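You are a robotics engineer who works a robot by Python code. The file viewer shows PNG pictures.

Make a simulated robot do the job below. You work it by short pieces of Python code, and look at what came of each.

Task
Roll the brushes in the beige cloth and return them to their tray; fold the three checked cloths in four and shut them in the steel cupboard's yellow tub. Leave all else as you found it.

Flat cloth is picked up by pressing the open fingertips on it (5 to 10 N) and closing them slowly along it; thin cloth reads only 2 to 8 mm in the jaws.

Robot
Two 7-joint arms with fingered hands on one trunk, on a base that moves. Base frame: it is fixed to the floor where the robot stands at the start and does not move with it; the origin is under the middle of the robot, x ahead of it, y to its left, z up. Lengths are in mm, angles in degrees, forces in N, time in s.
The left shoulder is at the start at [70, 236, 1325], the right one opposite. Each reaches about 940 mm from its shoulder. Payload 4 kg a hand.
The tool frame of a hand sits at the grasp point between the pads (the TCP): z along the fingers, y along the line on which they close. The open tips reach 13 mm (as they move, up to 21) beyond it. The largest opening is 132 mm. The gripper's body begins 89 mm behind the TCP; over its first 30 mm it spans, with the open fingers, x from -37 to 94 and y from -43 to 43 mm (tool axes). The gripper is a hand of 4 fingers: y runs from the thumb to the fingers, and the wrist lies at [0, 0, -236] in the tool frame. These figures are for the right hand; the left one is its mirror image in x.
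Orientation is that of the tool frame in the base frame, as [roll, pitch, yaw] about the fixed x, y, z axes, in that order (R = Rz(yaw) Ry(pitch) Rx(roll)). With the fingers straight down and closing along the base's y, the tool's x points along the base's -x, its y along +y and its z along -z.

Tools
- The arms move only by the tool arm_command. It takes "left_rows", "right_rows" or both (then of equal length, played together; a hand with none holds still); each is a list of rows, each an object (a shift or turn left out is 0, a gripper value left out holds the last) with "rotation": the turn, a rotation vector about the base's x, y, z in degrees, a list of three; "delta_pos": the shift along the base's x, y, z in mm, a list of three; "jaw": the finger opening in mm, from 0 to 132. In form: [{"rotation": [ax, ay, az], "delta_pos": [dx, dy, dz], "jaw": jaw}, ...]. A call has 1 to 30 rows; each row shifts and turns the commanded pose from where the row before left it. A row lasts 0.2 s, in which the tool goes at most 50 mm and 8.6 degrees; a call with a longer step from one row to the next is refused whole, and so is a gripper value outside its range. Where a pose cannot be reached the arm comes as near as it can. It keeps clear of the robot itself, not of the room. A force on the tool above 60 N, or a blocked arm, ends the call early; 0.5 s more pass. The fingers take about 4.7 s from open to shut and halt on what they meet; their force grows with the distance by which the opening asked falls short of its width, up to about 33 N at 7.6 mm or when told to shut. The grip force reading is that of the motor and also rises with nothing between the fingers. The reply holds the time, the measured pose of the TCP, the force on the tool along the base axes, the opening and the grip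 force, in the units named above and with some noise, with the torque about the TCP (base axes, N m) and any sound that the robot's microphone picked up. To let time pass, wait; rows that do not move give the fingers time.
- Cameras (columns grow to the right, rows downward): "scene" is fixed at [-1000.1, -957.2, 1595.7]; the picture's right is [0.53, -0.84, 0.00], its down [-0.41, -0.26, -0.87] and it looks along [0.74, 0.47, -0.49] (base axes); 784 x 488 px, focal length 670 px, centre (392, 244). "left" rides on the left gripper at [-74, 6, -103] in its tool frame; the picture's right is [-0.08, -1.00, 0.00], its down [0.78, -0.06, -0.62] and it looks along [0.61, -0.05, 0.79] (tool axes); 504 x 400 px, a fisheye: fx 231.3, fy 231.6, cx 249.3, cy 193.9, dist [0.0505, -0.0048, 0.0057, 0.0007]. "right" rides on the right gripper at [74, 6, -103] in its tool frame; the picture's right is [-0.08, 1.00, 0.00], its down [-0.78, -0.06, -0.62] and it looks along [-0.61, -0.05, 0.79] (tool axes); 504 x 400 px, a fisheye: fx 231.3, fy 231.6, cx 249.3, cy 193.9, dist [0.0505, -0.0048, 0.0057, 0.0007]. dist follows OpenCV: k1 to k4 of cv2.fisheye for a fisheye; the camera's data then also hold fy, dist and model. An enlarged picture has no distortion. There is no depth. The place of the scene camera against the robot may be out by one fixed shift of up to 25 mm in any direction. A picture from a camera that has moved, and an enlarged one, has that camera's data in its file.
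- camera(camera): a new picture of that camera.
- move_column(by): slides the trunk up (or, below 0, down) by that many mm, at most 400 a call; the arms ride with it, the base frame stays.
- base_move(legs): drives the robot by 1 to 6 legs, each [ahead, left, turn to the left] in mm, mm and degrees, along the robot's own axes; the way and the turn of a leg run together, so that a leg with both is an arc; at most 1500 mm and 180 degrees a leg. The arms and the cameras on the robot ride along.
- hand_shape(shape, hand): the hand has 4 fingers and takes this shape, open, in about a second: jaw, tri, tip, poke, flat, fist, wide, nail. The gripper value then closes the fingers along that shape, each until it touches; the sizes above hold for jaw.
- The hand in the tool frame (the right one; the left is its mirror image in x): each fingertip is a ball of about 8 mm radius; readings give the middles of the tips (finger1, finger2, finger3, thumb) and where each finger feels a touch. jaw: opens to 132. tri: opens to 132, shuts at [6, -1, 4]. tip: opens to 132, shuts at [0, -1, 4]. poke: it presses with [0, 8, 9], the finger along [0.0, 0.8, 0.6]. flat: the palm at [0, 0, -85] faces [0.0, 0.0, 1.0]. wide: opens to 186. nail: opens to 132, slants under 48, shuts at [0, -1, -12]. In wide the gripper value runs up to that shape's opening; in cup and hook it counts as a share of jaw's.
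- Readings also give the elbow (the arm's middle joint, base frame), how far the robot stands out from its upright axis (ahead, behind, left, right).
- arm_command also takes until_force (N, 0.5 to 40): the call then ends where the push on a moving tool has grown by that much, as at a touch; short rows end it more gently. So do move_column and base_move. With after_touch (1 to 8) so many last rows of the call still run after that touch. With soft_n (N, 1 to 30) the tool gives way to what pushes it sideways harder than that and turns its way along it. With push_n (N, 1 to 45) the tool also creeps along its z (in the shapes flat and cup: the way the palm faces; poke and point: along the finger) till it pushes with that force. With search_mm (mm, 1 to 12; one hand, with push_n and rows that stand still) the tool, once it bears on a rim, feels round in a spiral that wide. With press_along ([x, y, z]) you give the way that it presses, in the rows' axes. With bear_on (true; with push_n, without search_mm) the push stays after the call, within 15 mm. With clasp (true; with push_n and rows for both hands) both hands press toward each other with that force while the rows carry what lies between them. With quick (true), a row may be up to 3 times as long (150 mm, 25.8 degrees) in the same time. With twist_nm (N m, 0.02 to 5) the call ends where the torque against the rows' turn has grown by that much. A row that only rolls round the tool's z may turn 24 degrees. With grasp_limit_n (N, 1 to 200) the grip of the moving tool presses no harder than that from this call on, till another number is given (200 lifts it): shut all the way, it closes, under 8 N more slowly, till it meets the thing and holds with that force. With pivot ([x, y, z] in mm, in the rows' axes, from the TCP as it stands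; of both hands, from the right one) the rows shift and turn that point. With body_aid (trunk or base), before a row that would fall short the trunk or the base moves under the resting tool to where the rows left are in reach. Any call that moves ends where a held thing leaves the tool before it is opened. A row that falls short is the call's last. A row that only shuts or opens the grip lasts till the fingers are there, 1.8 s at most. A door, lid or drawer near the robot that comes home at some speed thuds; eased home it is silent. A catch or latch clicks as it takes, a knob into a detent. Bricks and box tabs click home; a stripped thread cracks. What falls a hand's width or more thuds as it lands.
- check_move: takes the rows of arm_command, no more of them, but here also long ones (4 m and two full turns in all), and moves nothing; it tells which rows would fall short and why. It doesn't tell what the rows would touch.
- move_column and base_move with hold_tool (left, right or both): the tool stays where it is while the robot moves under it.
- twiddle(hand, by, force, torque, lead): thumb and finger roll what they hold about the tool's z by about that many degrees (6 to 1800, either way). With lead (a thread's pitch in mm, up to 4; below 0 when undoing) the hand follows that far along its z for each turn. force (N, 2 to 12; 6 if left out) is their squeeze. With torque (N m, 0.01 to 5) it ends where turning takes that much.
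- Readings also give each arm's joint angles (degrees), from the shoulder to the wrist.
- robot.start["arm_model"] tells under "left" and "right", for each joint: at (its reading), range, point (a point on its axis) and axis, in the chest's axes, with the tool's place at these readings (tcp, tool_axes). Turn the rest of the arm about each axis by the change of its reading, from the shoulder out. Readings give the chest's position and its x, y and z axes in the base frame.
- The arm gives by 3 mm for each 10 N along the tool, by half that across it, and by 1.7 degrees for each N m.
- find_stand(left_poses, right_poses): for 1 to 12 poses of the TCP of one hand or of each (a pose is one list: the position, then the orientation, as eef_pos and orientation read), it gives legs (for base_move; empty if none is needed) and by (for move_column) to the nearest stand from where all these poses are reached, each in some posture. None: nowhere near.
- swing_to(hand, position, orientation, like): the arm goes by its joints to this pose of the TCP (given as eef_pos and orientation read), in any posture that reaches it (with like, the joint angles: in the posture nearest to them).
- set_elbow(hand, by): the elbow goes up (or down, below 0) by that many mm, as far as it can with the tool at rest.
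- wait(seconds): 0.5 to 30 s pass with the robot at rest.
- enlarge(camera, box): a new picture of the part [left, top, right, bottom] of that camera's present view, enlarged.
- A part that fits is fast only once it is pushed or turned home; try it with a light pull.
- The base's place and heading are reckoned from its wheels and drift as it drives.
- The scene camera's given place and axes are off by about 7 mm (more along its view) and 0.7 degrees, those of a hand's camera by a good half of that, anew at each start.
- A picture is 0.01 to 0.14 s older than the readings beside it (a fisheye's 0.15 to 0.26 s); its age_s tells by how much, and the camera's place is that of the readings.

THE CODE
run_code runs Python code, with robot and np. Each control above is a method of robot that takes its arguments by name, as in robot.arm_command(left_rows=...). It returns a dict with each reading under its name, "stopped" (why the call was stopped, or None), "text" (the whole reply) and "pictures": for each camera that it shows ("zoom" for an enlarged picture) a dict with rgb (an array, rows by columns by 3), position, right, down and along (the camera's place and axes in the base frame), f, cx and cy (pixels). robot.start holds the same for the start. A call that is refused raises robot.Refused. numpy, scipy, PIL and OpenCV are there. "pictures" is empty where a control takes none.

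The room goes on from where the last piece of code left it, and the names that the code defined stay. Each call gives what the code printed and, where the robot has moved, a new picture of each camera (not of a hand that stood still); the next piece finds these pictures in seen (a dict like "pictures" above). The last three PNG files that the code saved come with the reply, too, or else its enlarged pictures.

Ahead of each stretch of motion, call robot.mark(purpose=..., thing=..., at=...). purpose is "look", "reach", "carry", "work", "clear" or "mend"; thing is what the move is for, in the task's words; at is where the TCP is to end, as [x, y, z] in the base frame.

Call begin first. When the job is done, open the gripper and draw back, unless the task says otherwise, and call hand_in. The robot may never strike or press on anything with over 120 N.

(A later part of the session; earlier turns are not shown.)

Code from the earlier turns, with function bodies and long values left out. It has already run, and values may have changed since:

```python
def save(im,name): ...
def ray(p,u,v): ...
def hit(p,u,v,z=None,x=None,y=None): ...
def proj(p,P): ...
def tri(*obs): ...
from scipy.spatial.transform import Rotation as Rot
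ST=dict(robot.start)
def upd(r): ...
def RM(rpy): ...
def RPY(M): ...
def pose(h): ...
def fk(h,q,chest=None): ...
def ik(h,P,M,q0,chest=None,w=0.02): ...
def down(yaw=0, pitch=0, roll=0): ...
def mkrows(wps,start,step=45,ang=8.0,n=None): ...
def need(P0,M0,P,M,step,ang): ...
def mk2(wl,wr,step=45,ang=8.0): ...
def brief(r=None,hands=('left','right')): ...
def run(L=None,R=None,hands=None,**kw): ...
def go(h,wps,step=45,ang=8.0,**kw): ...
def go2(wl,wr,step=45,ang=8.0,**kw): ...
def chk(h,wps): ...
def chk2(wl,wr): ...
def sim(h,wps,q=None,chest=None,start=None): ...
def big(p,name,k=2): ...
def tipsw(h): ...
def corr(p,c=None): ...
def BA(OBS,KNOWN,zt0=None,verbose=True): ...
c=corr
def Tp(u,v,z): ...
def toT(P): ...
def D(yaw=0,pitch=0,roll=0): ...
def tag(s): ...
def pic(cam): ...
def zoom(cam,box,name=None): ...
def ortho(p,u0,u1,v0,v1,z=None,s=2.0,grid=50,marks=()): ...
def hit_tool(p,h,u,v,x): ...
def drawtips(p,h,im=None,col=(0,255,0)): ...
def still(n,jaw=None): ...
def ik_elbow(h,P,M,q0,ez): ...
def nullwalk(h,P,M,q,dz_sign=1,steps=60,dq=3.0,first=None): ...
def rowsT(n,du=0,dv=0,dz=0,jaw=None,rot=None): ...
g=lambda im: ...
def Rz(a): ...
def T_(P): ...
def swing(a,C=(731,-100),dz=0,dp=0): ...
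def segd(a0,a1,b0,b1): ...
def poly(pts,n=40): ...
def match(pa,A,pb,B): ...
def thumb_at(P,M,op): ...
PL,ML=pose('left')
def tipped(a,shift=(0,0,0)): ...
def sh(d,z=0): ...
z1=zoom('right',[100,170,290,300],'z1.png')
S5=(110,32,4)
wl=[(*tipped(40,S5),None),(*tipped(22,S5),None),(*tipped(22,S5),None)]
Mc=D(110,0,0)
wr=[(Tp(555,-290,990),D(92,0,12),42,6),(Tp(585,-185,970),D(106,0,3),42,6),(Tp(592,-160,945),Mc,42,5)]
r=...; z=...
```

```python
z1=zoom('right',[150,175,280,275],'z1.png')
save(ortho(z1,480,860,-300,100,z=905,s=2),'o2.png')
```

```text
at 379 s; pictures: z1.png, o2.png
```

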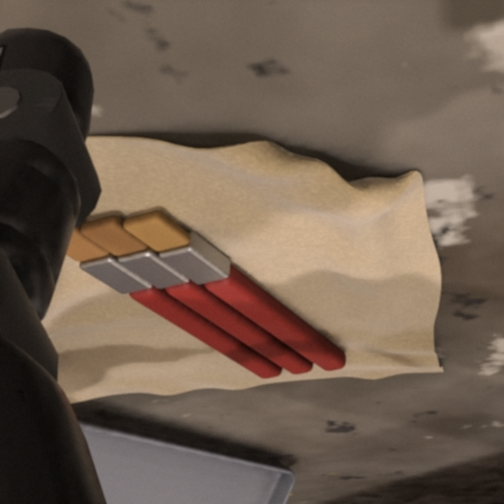

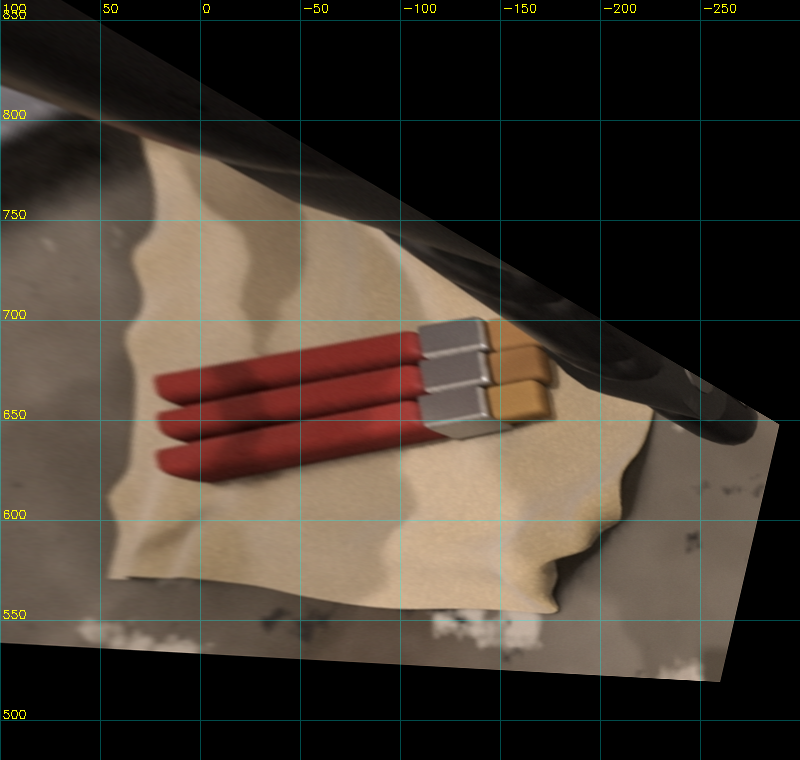

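```python
S5=(100,32,4)
wl=[(*tipped(40,(106,32,4)),None),(*tipped(27,S5),None),(*tipped(27,S5),None)]
Mc=D(112,0,1)
wr=[(Tp(555,-290,990),D(92,0,12),42,6),(Tp(588,-180,968),D(106,0,4),42,6),(Tp(596,-147,935),Mc,42,5)]
r=chk2(wl+[wl[-1]],wr+[(Tp(596,-147,918),Mc,42)])
if 'every row' in r['text']:
    r=go2(wl,wr)
    pr=pic('right'); big(pr,'r.png')
    save(ortho(pr,480,760,-300,0,z=906,s=2.5,marks=[T_(p) for p in tipsw('right')]),'o.png')
    z=zoom('scene',[385,100,545,200],'z.png')
    print([T_(p) for p in tipsw('right')])
```

```text
every row is in reach
left fingertips at the last pose, as now bent (base frame): [[901.0, -152.0, 969.0], [881.0, -158.0, 960.0], [862.0, -165.0, 949.0], [885.0, -173.0, 959.0]]
right fingertips at the last pose, as now bent (base frame): [[508.0, -260.0, 913.0], [506.0, -236.0, 912.0], [496.0, -215.0, 913.0], [644.0, -199.0, 914.0]]
l p [880.6, -161.6, 962.3] o [177.2, 26.3, -164.1] F [-0.2, 0.4, -1.0] op 1.8 g 33.0 q [51, -7, -27, 32, 11, -65, 128]
r p [574.2, -218.0, 935.9] o [-179.8, 0.9, -74.9] F [0.2, -0.1, -1.1] op 42.0 g 0.1 q [75, 3, -105, 74, -70, -10, -40]
  > left joints allow a turn about the tool's z of: [350.0, -40.0]
  > right joints allow a turn about the tool's z of: [220.0, -160.0]
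  > stops so far: 1, the hardest at 64 N
[array([ 577.8, -179.5,  930.7]), array([ 569.4, -158.7,  930.5]), array([ 561.3, -136.1,  931. ]), array([ 625.2, -136.2,  931.5])]
at 383 s; pictures: scene, right, left, r.png, o.png, z.png
```

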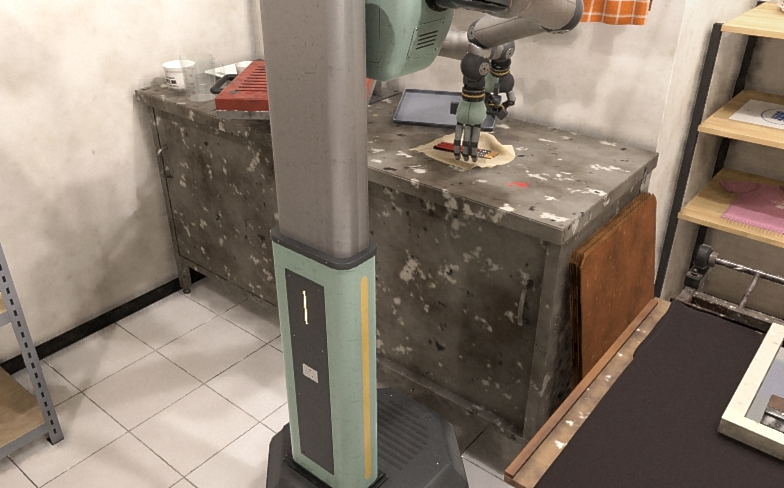

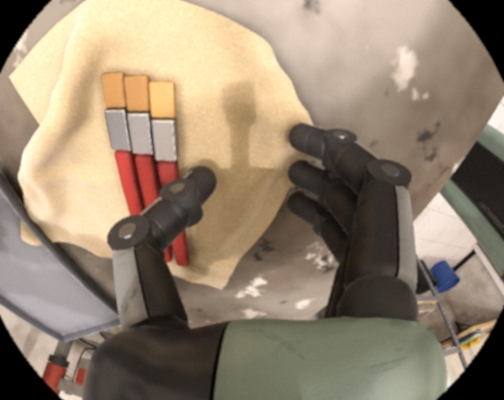

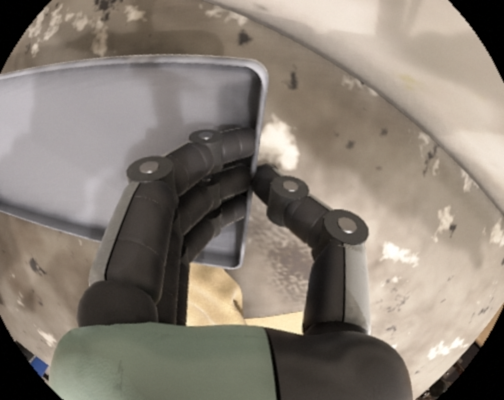

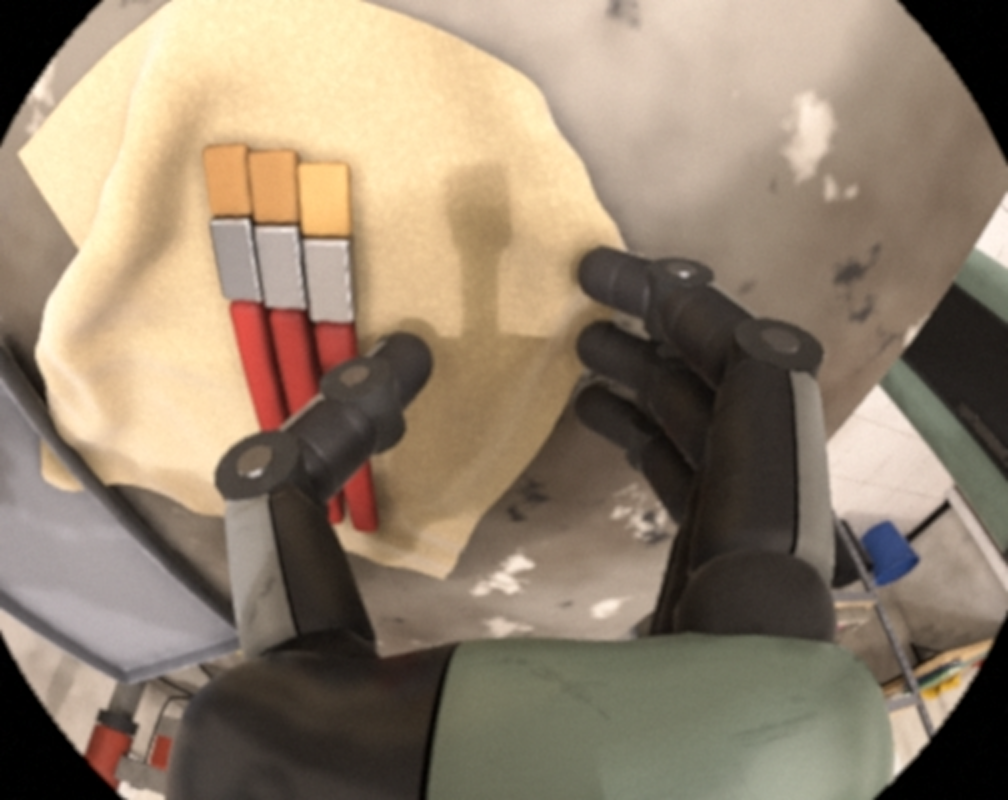

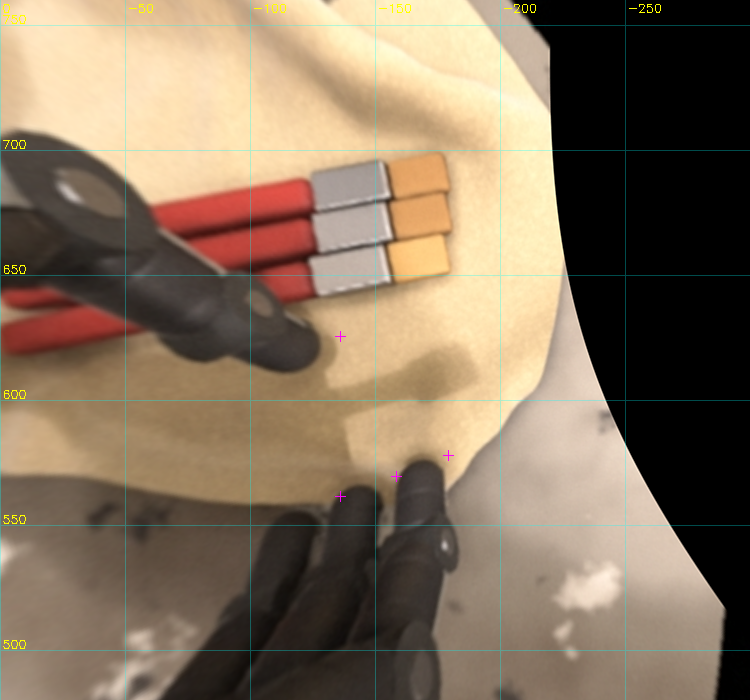

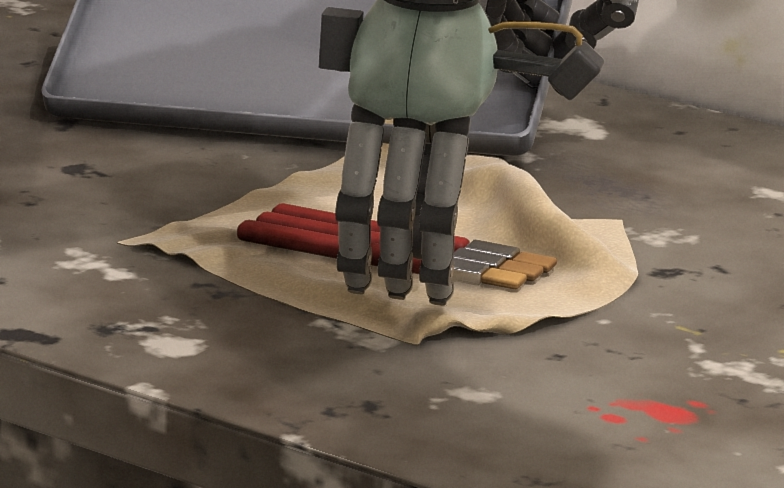

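```python
def pinch(h,op0=42,push=9,step=5,limit=33):
    key='L' if h=='left' else 'R'
    r=run(**{key:still(3)},push_n=push)
    print('press',T_(pose(h)[0]),ST.get(h+'_touch'))
    js=list(np.arange(op0-step,4,-step))+[0,0,0]
    rows=[{"delta_pos":[0,0,0],"rotation":[0,0,0],"jaw":float(j)} for j in js]
    r=run(**{key:rows},push_n=push)
    print('shut',[T_(p) for p in tipsw(h)])
    return r
r=go('right',[(Tp(599.5,-153,919),D(112,0,1),42,3)])
pinch('right')
P,M=pose('right')
r=go('right',[(P+Tp(-6,-6,10),M,None,3)])
print([T_(p) for p in tipsw('right')])
pr=pic('right'); big(pr,'r.png')
z=zoom('scene',[385,100,545,200],'z.png')
```

```text
r p [577.1, -223.8, 918.4] o [-179.8, 0.9, -74.9] F [-0.4, 0.1, -0.2] op 42.0 g 0.2 q [74, 2, -106, 72, -68, -10, -42]
  > right joints allow a turn about the tool's z of: [230.0, -150.0]
  > stops so far: 1, the hardest at 64 N
r p [577.3, -223.8, 916.7] o [180.0, 0.7, -74.9] F [-0.8, -0.8, 10.8] op 42.5 g 0.1 q [73, 2, -107, 71, -68, -10, -43]
  > right joints allow a turn about the tool's z of: [230.0, -150.0]
  > stops so far: 1, the hardest at 64 N
press [ 600.  -152.8  916.7] [None, None, None, [6.1, -18.9, 14.0]]
r p [578.4, -223.2, 914.5] o [-179.7, 1.0, -74.9] F [1.7, 0.4, 8.9] op 4.0 g 32.5 q [73, 2, -107, 71, -67, -10, -43]
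  > right joints allow a turn about the tool's z of: [230.0, -150.0]
  > stops so far: 1, the hardest at 64 N
shut [array([ 613.2, -171.9,  915.7]), array([ 589.8, -156.5,  911.5]), array([ 597.6, -128.5,  917.3]), array([ 605.2, -150.3,  914.5])]
r p [570.7, -229.4, 920.9] o [-179.7, 0.9, -74.9] F [0.6, 0.3, -0.9] op 0.0 g 32.8 q [74, 4, -106, 75, -68, -11, -41]
  > right joints allow a turn about the tool's z of: [220.0, -150.0]
  > stops so far: 1, the hardest at 64 N
[array([ 609.8, -177.4,  922.5]), array([ 578.9, -164.9,  914. ]), array([ 592.4, -134.7,  923.4]), array([ 590.8, -160.8,  924.2])]
at 391 s; pictures: scene, right, r.png, z.png
```

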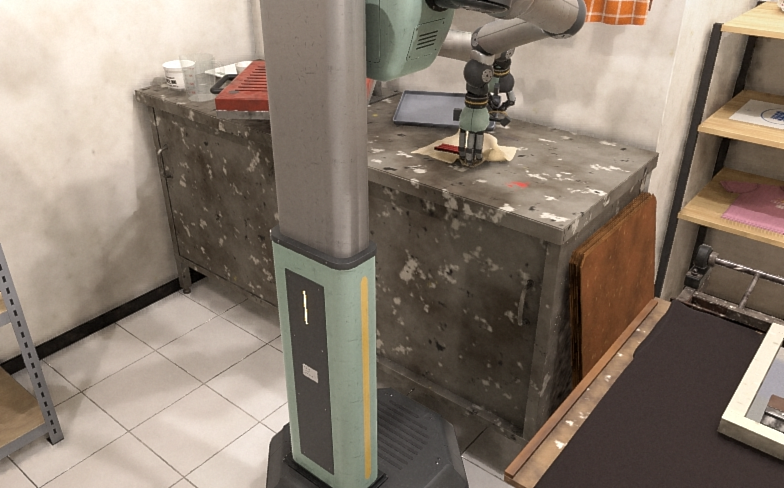

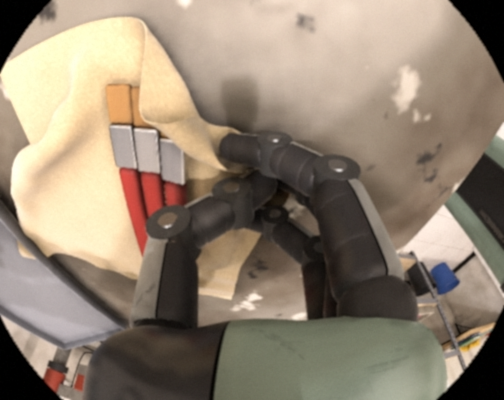

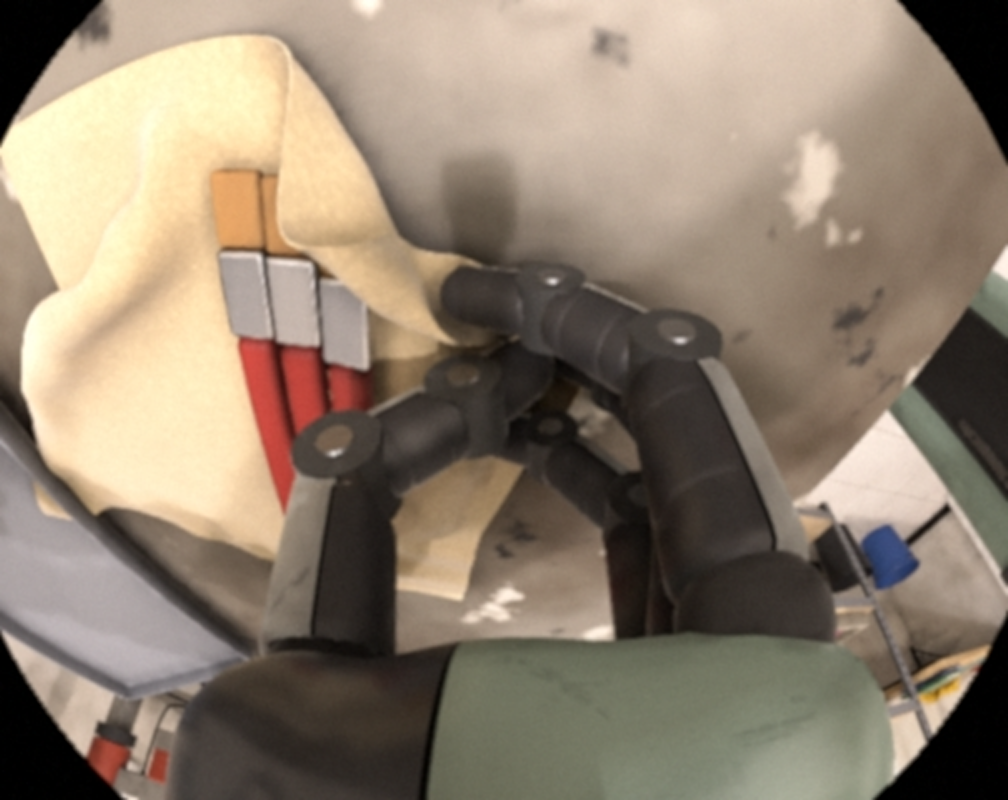

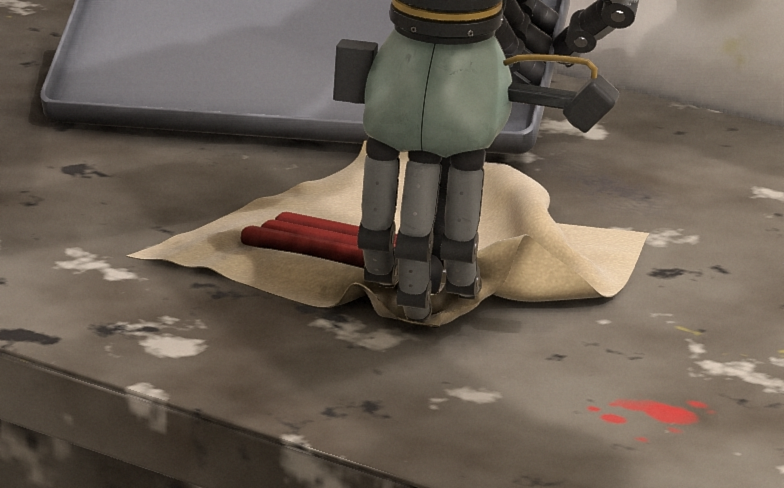

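```python
Mfl=Rz(-16.5)@ML
P0,M0=pose('left')
def slerp(Ma,Mb,t): return Rot.from_rotvec(Rot.from_matrix(Mb@Ma.T).as_rotvec()*t).as_matrix()@Ma
wl=[(Tp(835,-45,948),slerp(M0,Mfl,.5),None,6),(Tp(775,-35,927),Mfl,None,6)]
wr=[(Tp(540,-195,923),D(118,0,1),None,6),(Tp(497,-232,923),D(125,0,1),None,6)]
r=chk2(wl,wr)
if 'every row' in r['text']:
    robot.mark(purpose='mend',thing='tray and beige cloth',at=wl[-1][0].tolist())
    r=go2(wl,wr,until_force=6)
    print(T_(pose('left')[0]),T_(pose('right')[0]))
    pr=pic('right'); pl=pic('left'); big(pr,'r.png')
    z=zoom('scene',[375,105,535,205],'z.png')
    save(ortho(z,400,860,-340,320,z=905,s=1.4,marks=[(649,265),(800,294),(696,-42),(842,-22)]),'o.png')
```

```text
every row is in reach
left fingertips at the last pose, as now bent (base frame): [[789.0, -124.0, 923.0], [766.0, -124.0, 924.0], [743.0, -124.0, 923.0], [766.0, -139.0, 924.0]]
right fingertips at the last pose, as now bent (base frame): [[483.0, -306.0, 925.0], [451.0, -297.0, 916.0], [462.0, -265.0, 927.0], [461.0, -291.0, 926.0]]
STOPPED: stopped in row 12 (right hand): the force on the tool changed by as much as was asked; the commanded pose now lies on the row's line, as far along as the tool got
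l p [766.1, -129.1, 927.8] o [178.1, 0.1, -178.5] F [-2.9, -4.0, -0.9] op 2.5 g 32.6 q [39, -5, -9, 50, -2, -90, 111]
r p [470.6, -285.1, 924.1] o [-179.0, 1.2, -62.3] F [3.5, 3.2, -0.1] op 0.0 g 33.2 q [73, 18, -110, 102, -67, -21, -42]
  > left joints allow a turn about the tool's z of: [340.0, -130.0]
  > right joints allow a turn about the tool's z of: [220.0, -150.0]
  > stops so far: 1, the hardest at 64 N
  > stopped in row 12 (right hand): the force on the tool changed by as much as was asked; the commanded pose now lies on the row's line, as far along as the tool got
[776.1 -36.1 927.8] [ 501.4 -226.5  924.1]
at 397 s; pictures: scene, right, left, r.png, z.png, o.png
```

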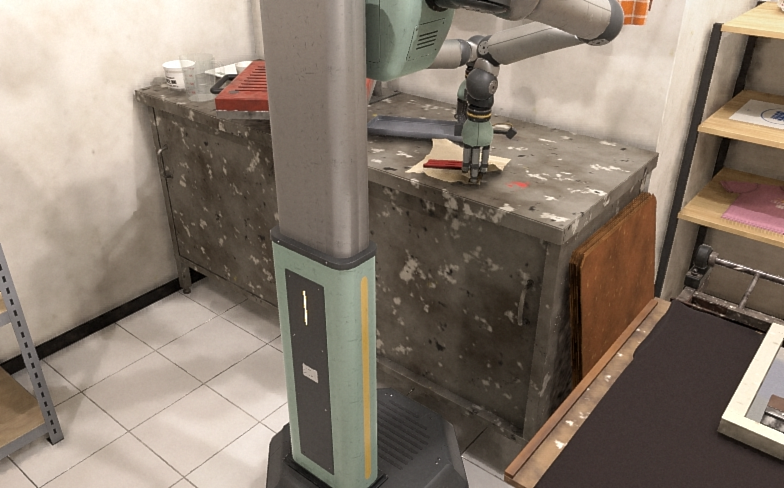

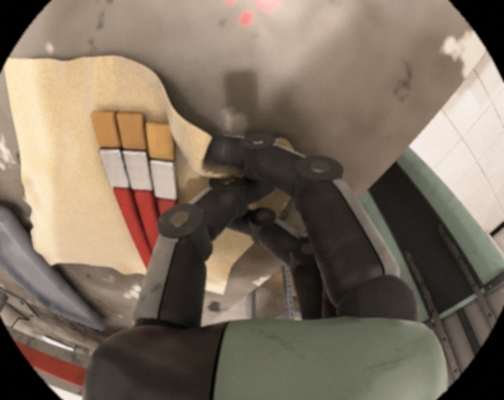

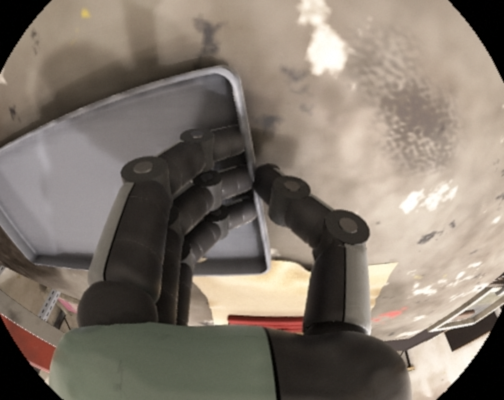

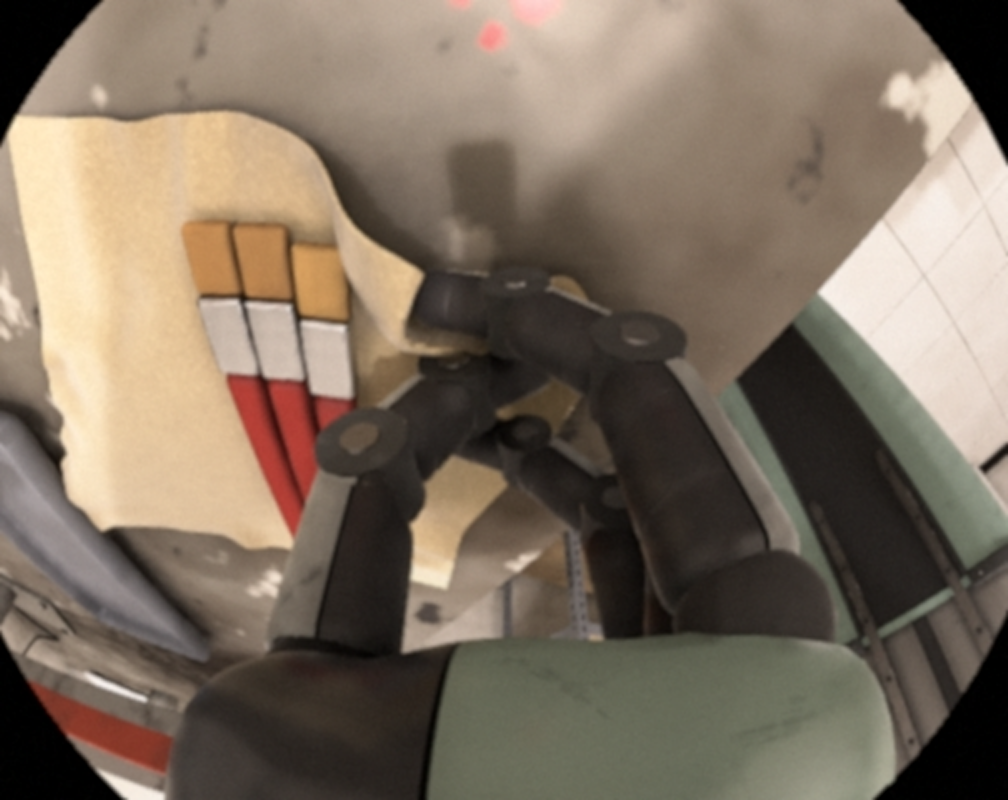

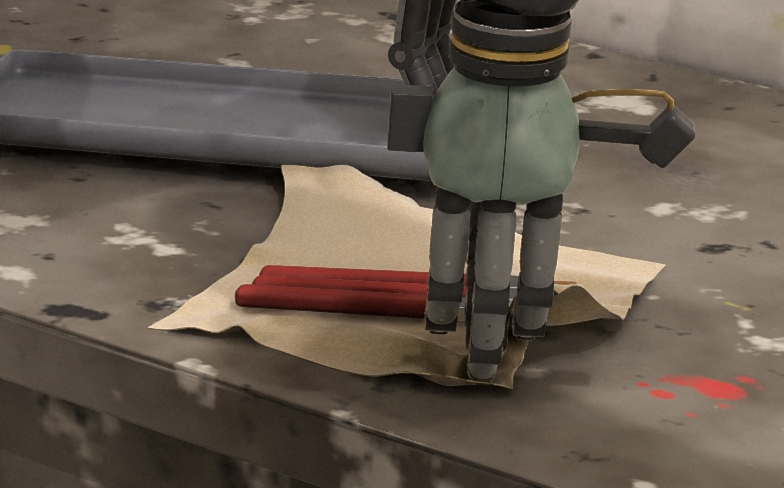

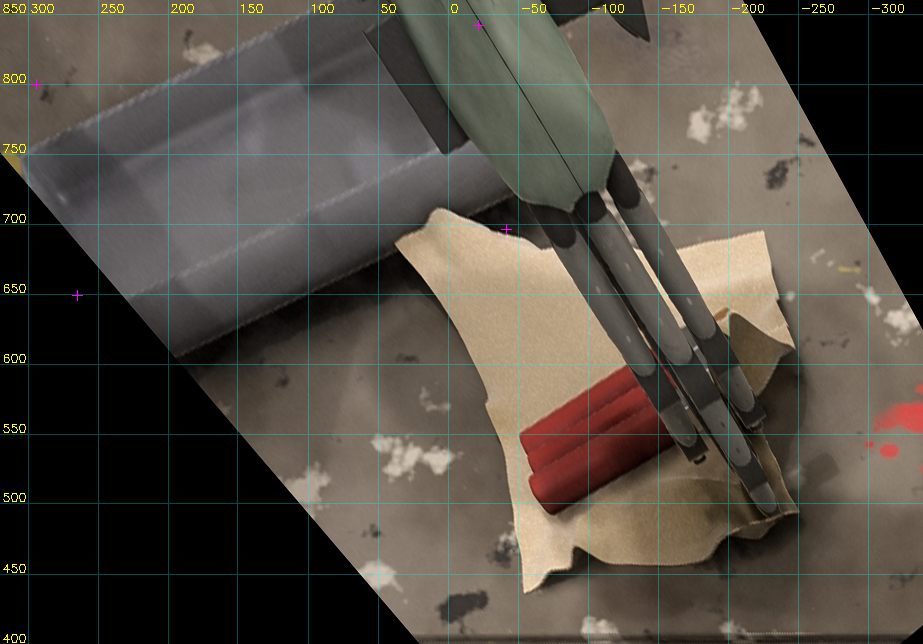

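```python
print([T_(hit(c(pl),u,v,z=zz)) for (u,v) in [(228,68),(268,272),(32,262)] for zz in (921,928)])
Mfl2=Rz(-13)@Mfl
wl=[(None,None,None,7),(Tp(775,-35,925),Mfl2,None,5),(Tp(775,-35,923),Mfl2,None,2)]
wr=[(Tp(503,-223,924),D(125,0,1),44,7),(Tp(515,-205,965),D(122,0,1),60,4),(Tp(540,-160,985),D(118,0,1),66,3)]
r=chk2(wl,wr)
if 'every row' in r['text']:
    r=go2(wl,wr)
    pr=pic('right'); pl=pic('left'); big(pl,'l.png')
    save(ortho(pr,400,760,-330,80,z=906,s=2),'o2.png')
    z=zoom('scene',[365,105,535,210],'z.png')
```

```text
[array([831.4, -14.5, 921. ]), array([832.4, -15.1, 928. ]), array([682.3, -75.8, 921. ]), array([692.8, -72.6, 928. ]), array([570.3, 222.9, 921. ]), array([587.9, 207.3, 928. ])]
every row is in reach
left fingertips at the last pose, as now bent (base frame): [[791.0, -126.0, 918.0], [768.0, -125.0, 920.0], [745.0, -123.0, 921.0], [764.0, -139.0, 919.0]]
right fingertips at the last pose, as now bent (base frame): [[538.0, -241.0, 987.0], [499.0, -231.0, 974.0], [522.0, -198.0, 988.0], [512.0, -226.0, 984.0]]
l p [767.6, -127.1, 922.8] o [178.3, -0.7, 164.9] F [0.3, -0.4, -1.3] op 2.2 g 33.5 q [40, -4, -8, 48, -10, -89, 101]
r p [515.8, -224.8, 984.7] o [-179.7, 0.6, -68.9] F [-0.1, -0.1, -0.1] op 65.5 g 0.0 q [82, 7, -108, 95, -71, -9, -30]
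  > left joints allow a turn about the tool's z of: [320.0, -140.0]
  > right joints allow a turn about the tool's z of: [200.0, -160.0]
  > stops so far: 1, the hardest at 64 N
at 401 s; pictures: scene, right, left, l.png, o2.png, z.png
```

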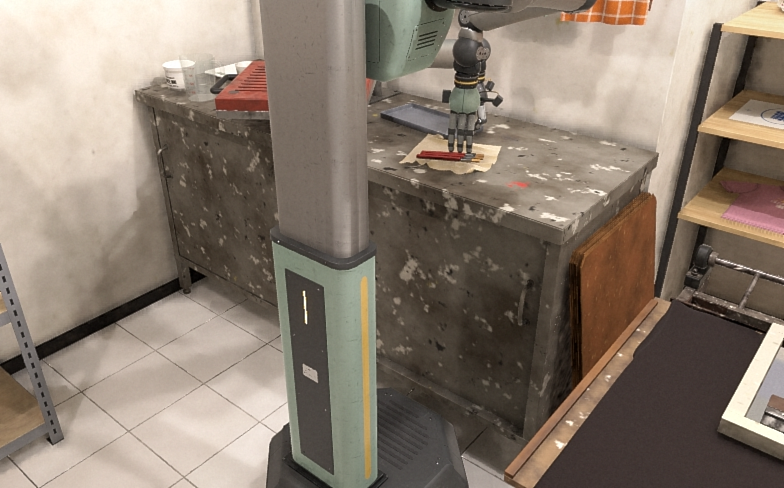

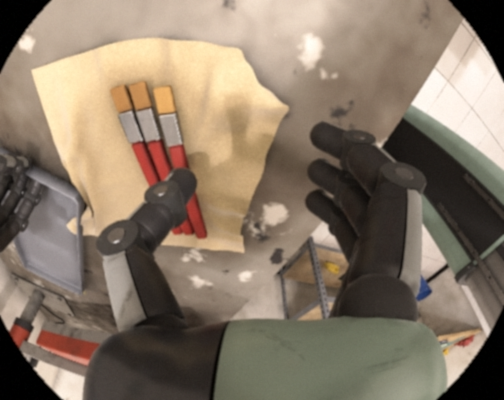

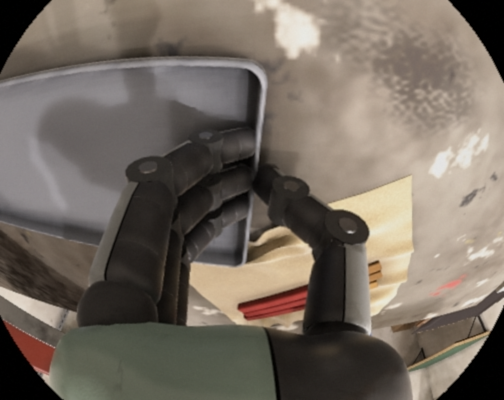

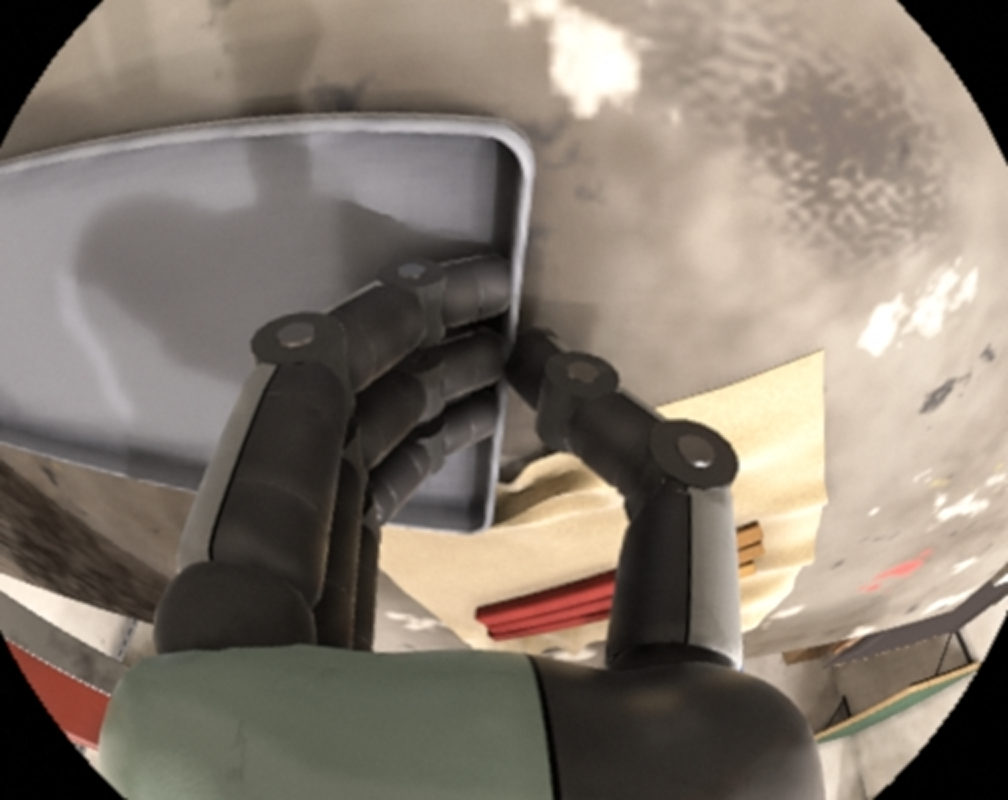

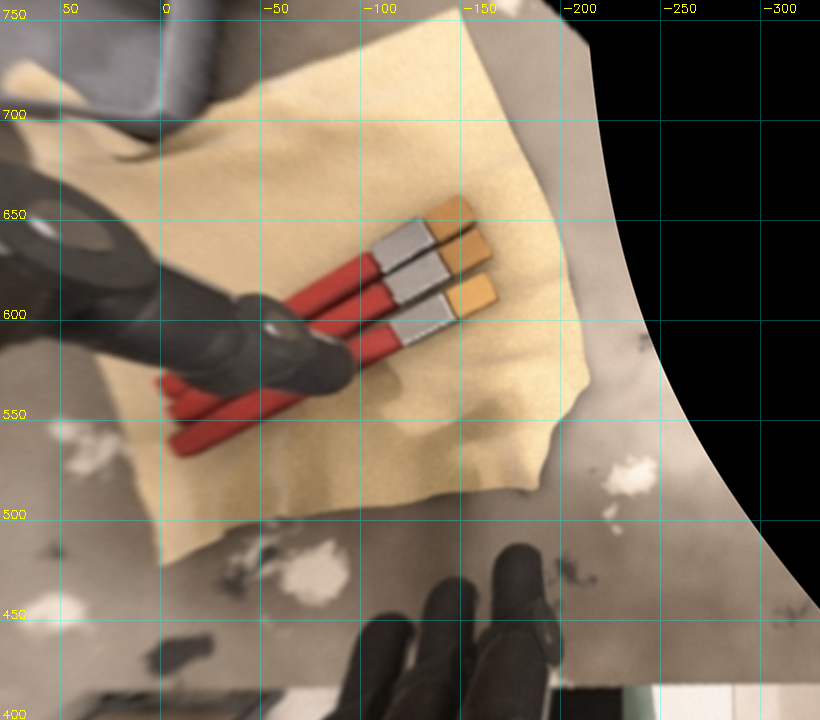

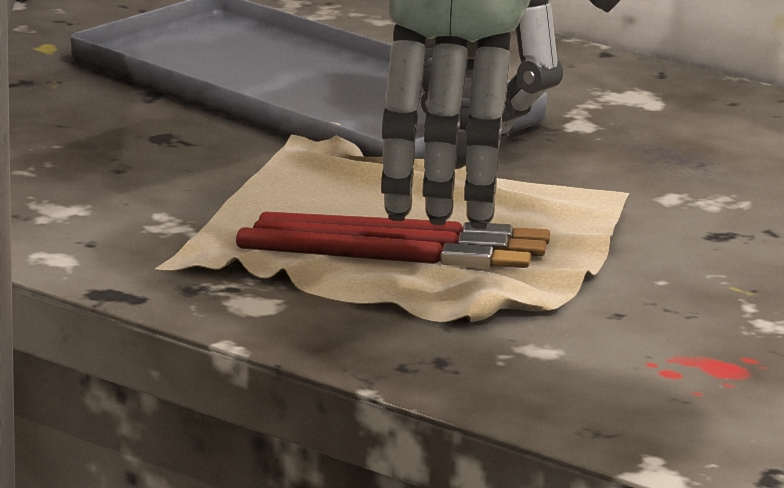

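```python
print('L fr,nr',[T_(hit(c(pl),u,v,z=921)) for (u,v) in [(262,64),(244,264)]])
print('S nl,fl',[T_(hit(c(z),u,v,z=921)) for (u,v) in [(72,35),(232,-8)]])
save(ortho(pl,640,900,-120,300,z=921,s=2,marks=[(649,265),(800,294),(696,-42),(842,-22)]),'o.png')
z1=zoom('right',[0,150,130,310],'z1.png')
```

```text
L fr,nr [array([837.9, -44.4, 921. ]), array([694.3, -25.7, 921. ])]
S nl,fl [array([741.5, 286.4, 921. ]), array([891.5, 260.3, 921. ])]
at 401 s; pictures: o.png, z1.png
```

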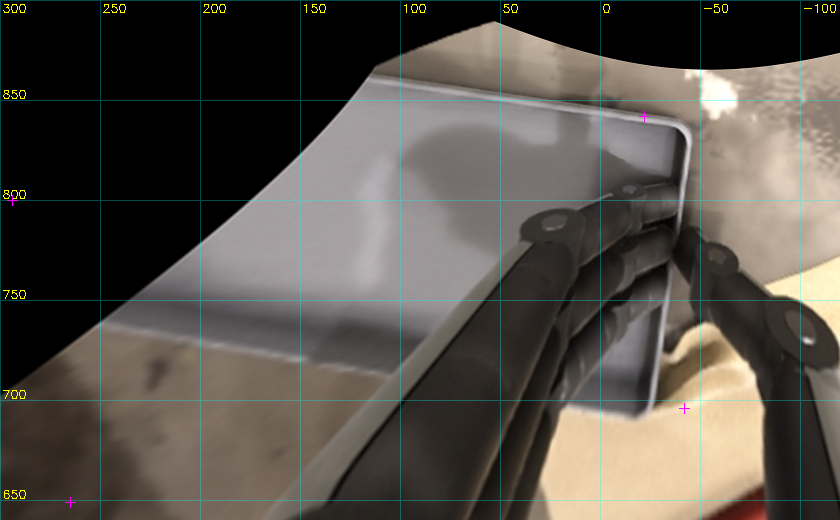

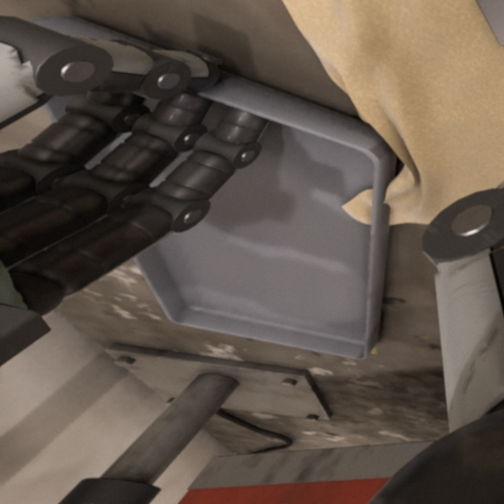

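```python
P,M=pose('left')
Mn=Rz(16.7)@M; Pn=P+Tp(3,3,-0.5)
wl=[(Pn,Mn,None,5),(Pn,Mn,22,5),(Pn+Tp(-3,4,40),Mn,40,2),(Tp(690,105,1010),D(0,5,0),42,4)]
r=chk('left',wl)
if 'every row' in r['text']:
    robot.mark(purpose='mend',thing='tray',at=Pn.tolist())
    r=go('left',wl[:1])
    robot.mark(purpose='clear',thing='tray',at=wl[-1][0].tolist())
    r=go('left',wl[1:])
    pr=pic('right'); pl=pic('left')
    save(ortho(pr,400,760,-330,80,z=906,s=2),'o2.png')
    save(ortho(pl,600,900,-120,340,z=921,s=2,marks=[(649,265),(800,294),(696,-42),(842,-22)]),'o.png')
    z=zoom('scene',[365,105,535,210],'z.png')
```

```text
every row is in reach
left fingertips at the last pose, as now bent (base frame): [[721.0, 21.0, 1009.0], [698.0, 23.0, 1007.0], [676.0, 26.0, 1004.0], [697.0, 10.0, 1007.0]]
l p [770.6, -124.5, 921.9] o [178.7, -0.8, -178.4] F [0.9, -0.1, -0.9] op 2.0 g 33.2 q [41, -5, -7, 47, -2, -89, 109]
  > left joints allow a turn about the tool's z of: [330.0, -120.0]
  > stops so far: 1, the hardest at 64 N
l p [697.5, 21.6, 1010.1] o [179.7, 5.1, 173.2] F [0.5, -0.1, -0.4] op 41.8 g 0.0 q [21, -1, 10, 93, -12, -108, 91]
  > left joints allow a turn about the tool's z of: [290.0, -130.0]
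  > stops so far: 1, the hardest at 64 N
at 406 s; pictures: scene, left, o2.png, o.png, z.png
```

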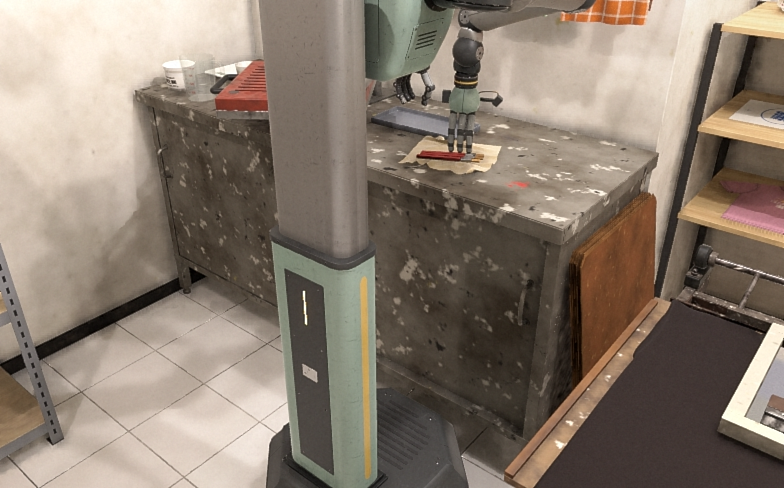

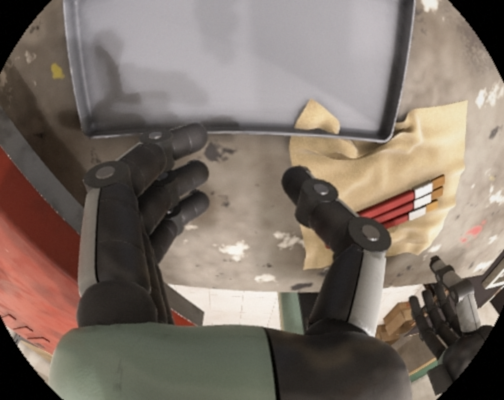

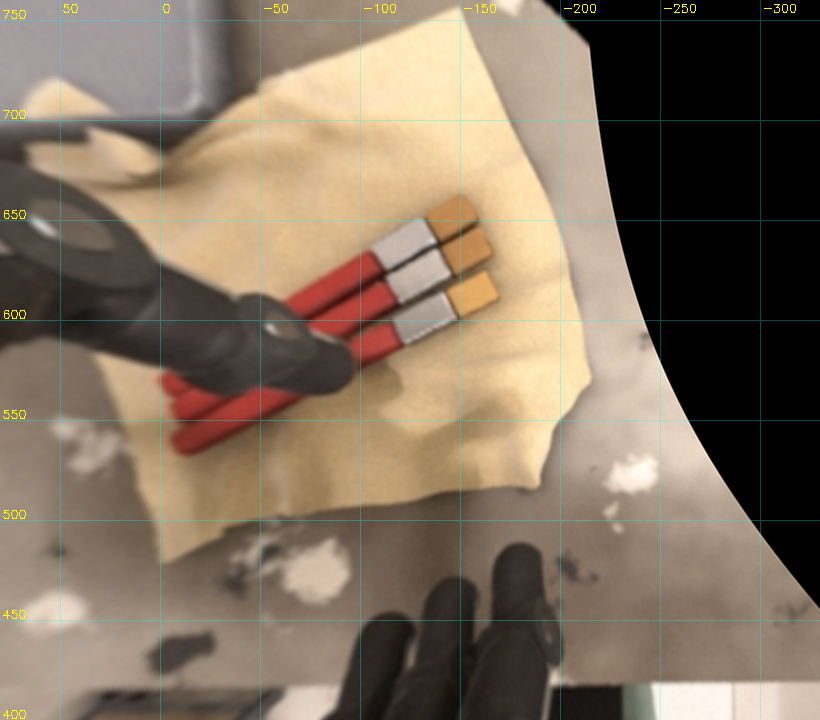

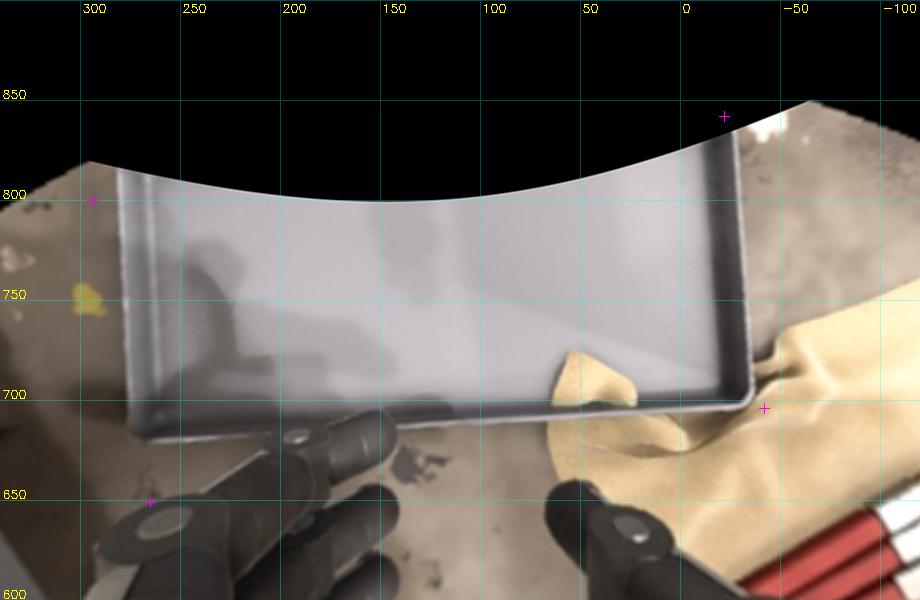

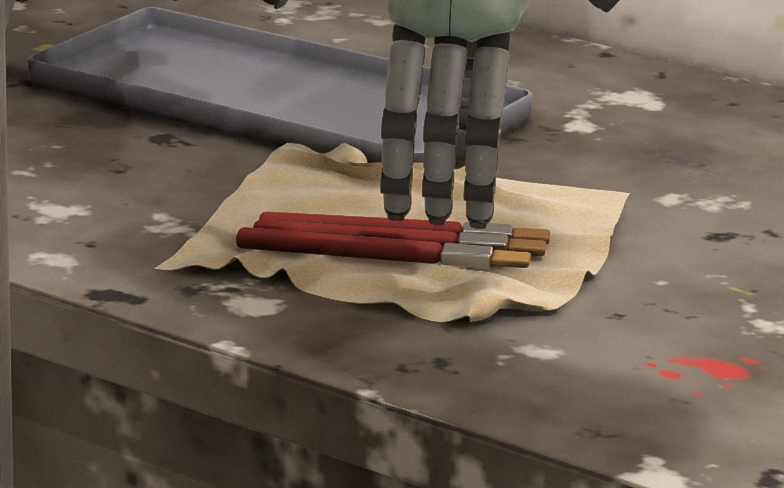

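```python
z1=zoom('right',[90,60,240,260],'z1.png')
z2=zoom('left',[330,150,480,260],'z2.png')
save(ortho(pr,480,720,-220,60,z=913,s=3),'o.png')
print([T_(p) for p in tipsw('right')],T_(pose('right')[0]))
```

```text
[array([ 513.7, -200.9,  979. ]), array([ 503.9, -179.8,  978.9]), array([ 492.7, -159.6,  979.3]), array([ 578. , -140.8,  980.9])] [ 539.3 -161.1  984.5]
at 406 s; pictures: z1.png, z2.png, o.png
```

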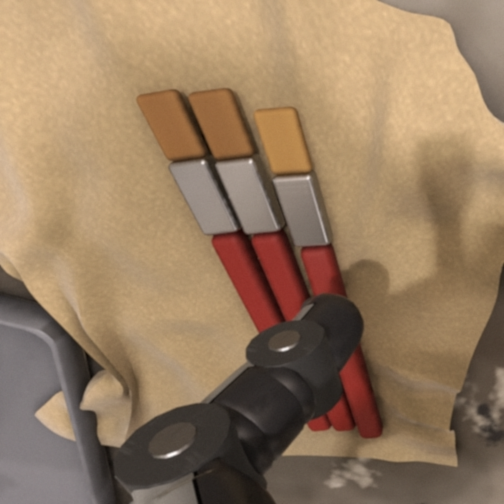

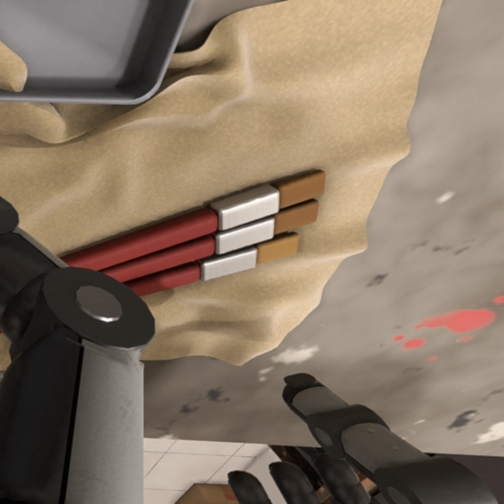

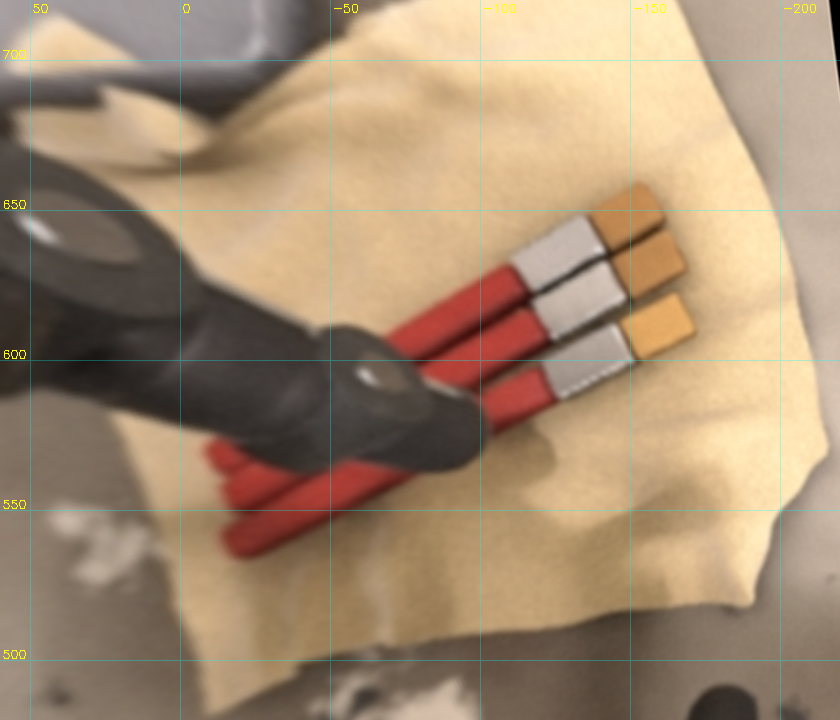

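```python
Mb=D(119,0,0)
robot.mark(purpose='reach',thing='brushes',at=Tp(598,-98,918).tolist())
w=[(Tp(594,-103,945),Mb,60,3),(Tp(598,-98,924),Mb,60,3)]
r=chk('right',w+[(Tp(598,-98,916),Mb,60),(Tp(606,-78,928),D(59,0,0),40)])
if 'every row' in r['text']:
    r=go('right',w)
    r=go('right',[(Tp(598,-98,913),Mb,60,4)],until_force=2.5)
    print(T_(pose('right')[0]),[T_(p) for p in tipsw('right')],ST['right_touch'])
    pr=pic('right'); big(pr,'r.png')
```

```text
every row is in reach
right fingertips at the last pose, as now bent (base frame): [[546.0, -143.0, 923.0], [561.0, -126.0, 923.0], [574.0, -107.0, 923.0], [626.0, -177.0, 924.0]]
r p [582.1, -167.8, 923.5] o [180.0, 0.1, -67.8] F [-0.4, -0.3, 0.0] op 60.0 g 0.0 q [77, -9, -113, 63, -66, -3, -45]
  > right joints allow a turn about the tool's z of: [230.0, -150.0]
  > stops so far: 1, the hardest at 64 N
STOPPED: stopped in row 4 (right hand): the force on the tool changed by as much as was asked; the commanded pose now lies on the row's line, as far along as the tool got
r p [581.8, -169.4, 917.0] o [180.0, 0.1, -67.8] F [0.3, 0.4, 0.4] op 60.0 g 0.1 q [76, -9, -113, 63, -65, -3, -46]
  > right joints allow a turn about the tool's z of: [240.0, -150.0]
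  > stops so far: 1, the hardest at 64 N
  > stopped in row 4 (right hand): the force on the tool changed by as much as was asked; the commanded pose now lies on the row's line, as far along as the tool got
[597.9 -98.3 917. ] [array([ 575.5, -136.1,  911.8]), array([ 564.2, -116.9,  911.4]), array([553.6, -97.2, 911.3]), array([633.4, -79.2, 913.4])] [None, None, None, [6.1, -18.9, 14.0]]
at 409 s; pictures: scene, right, r.png
```

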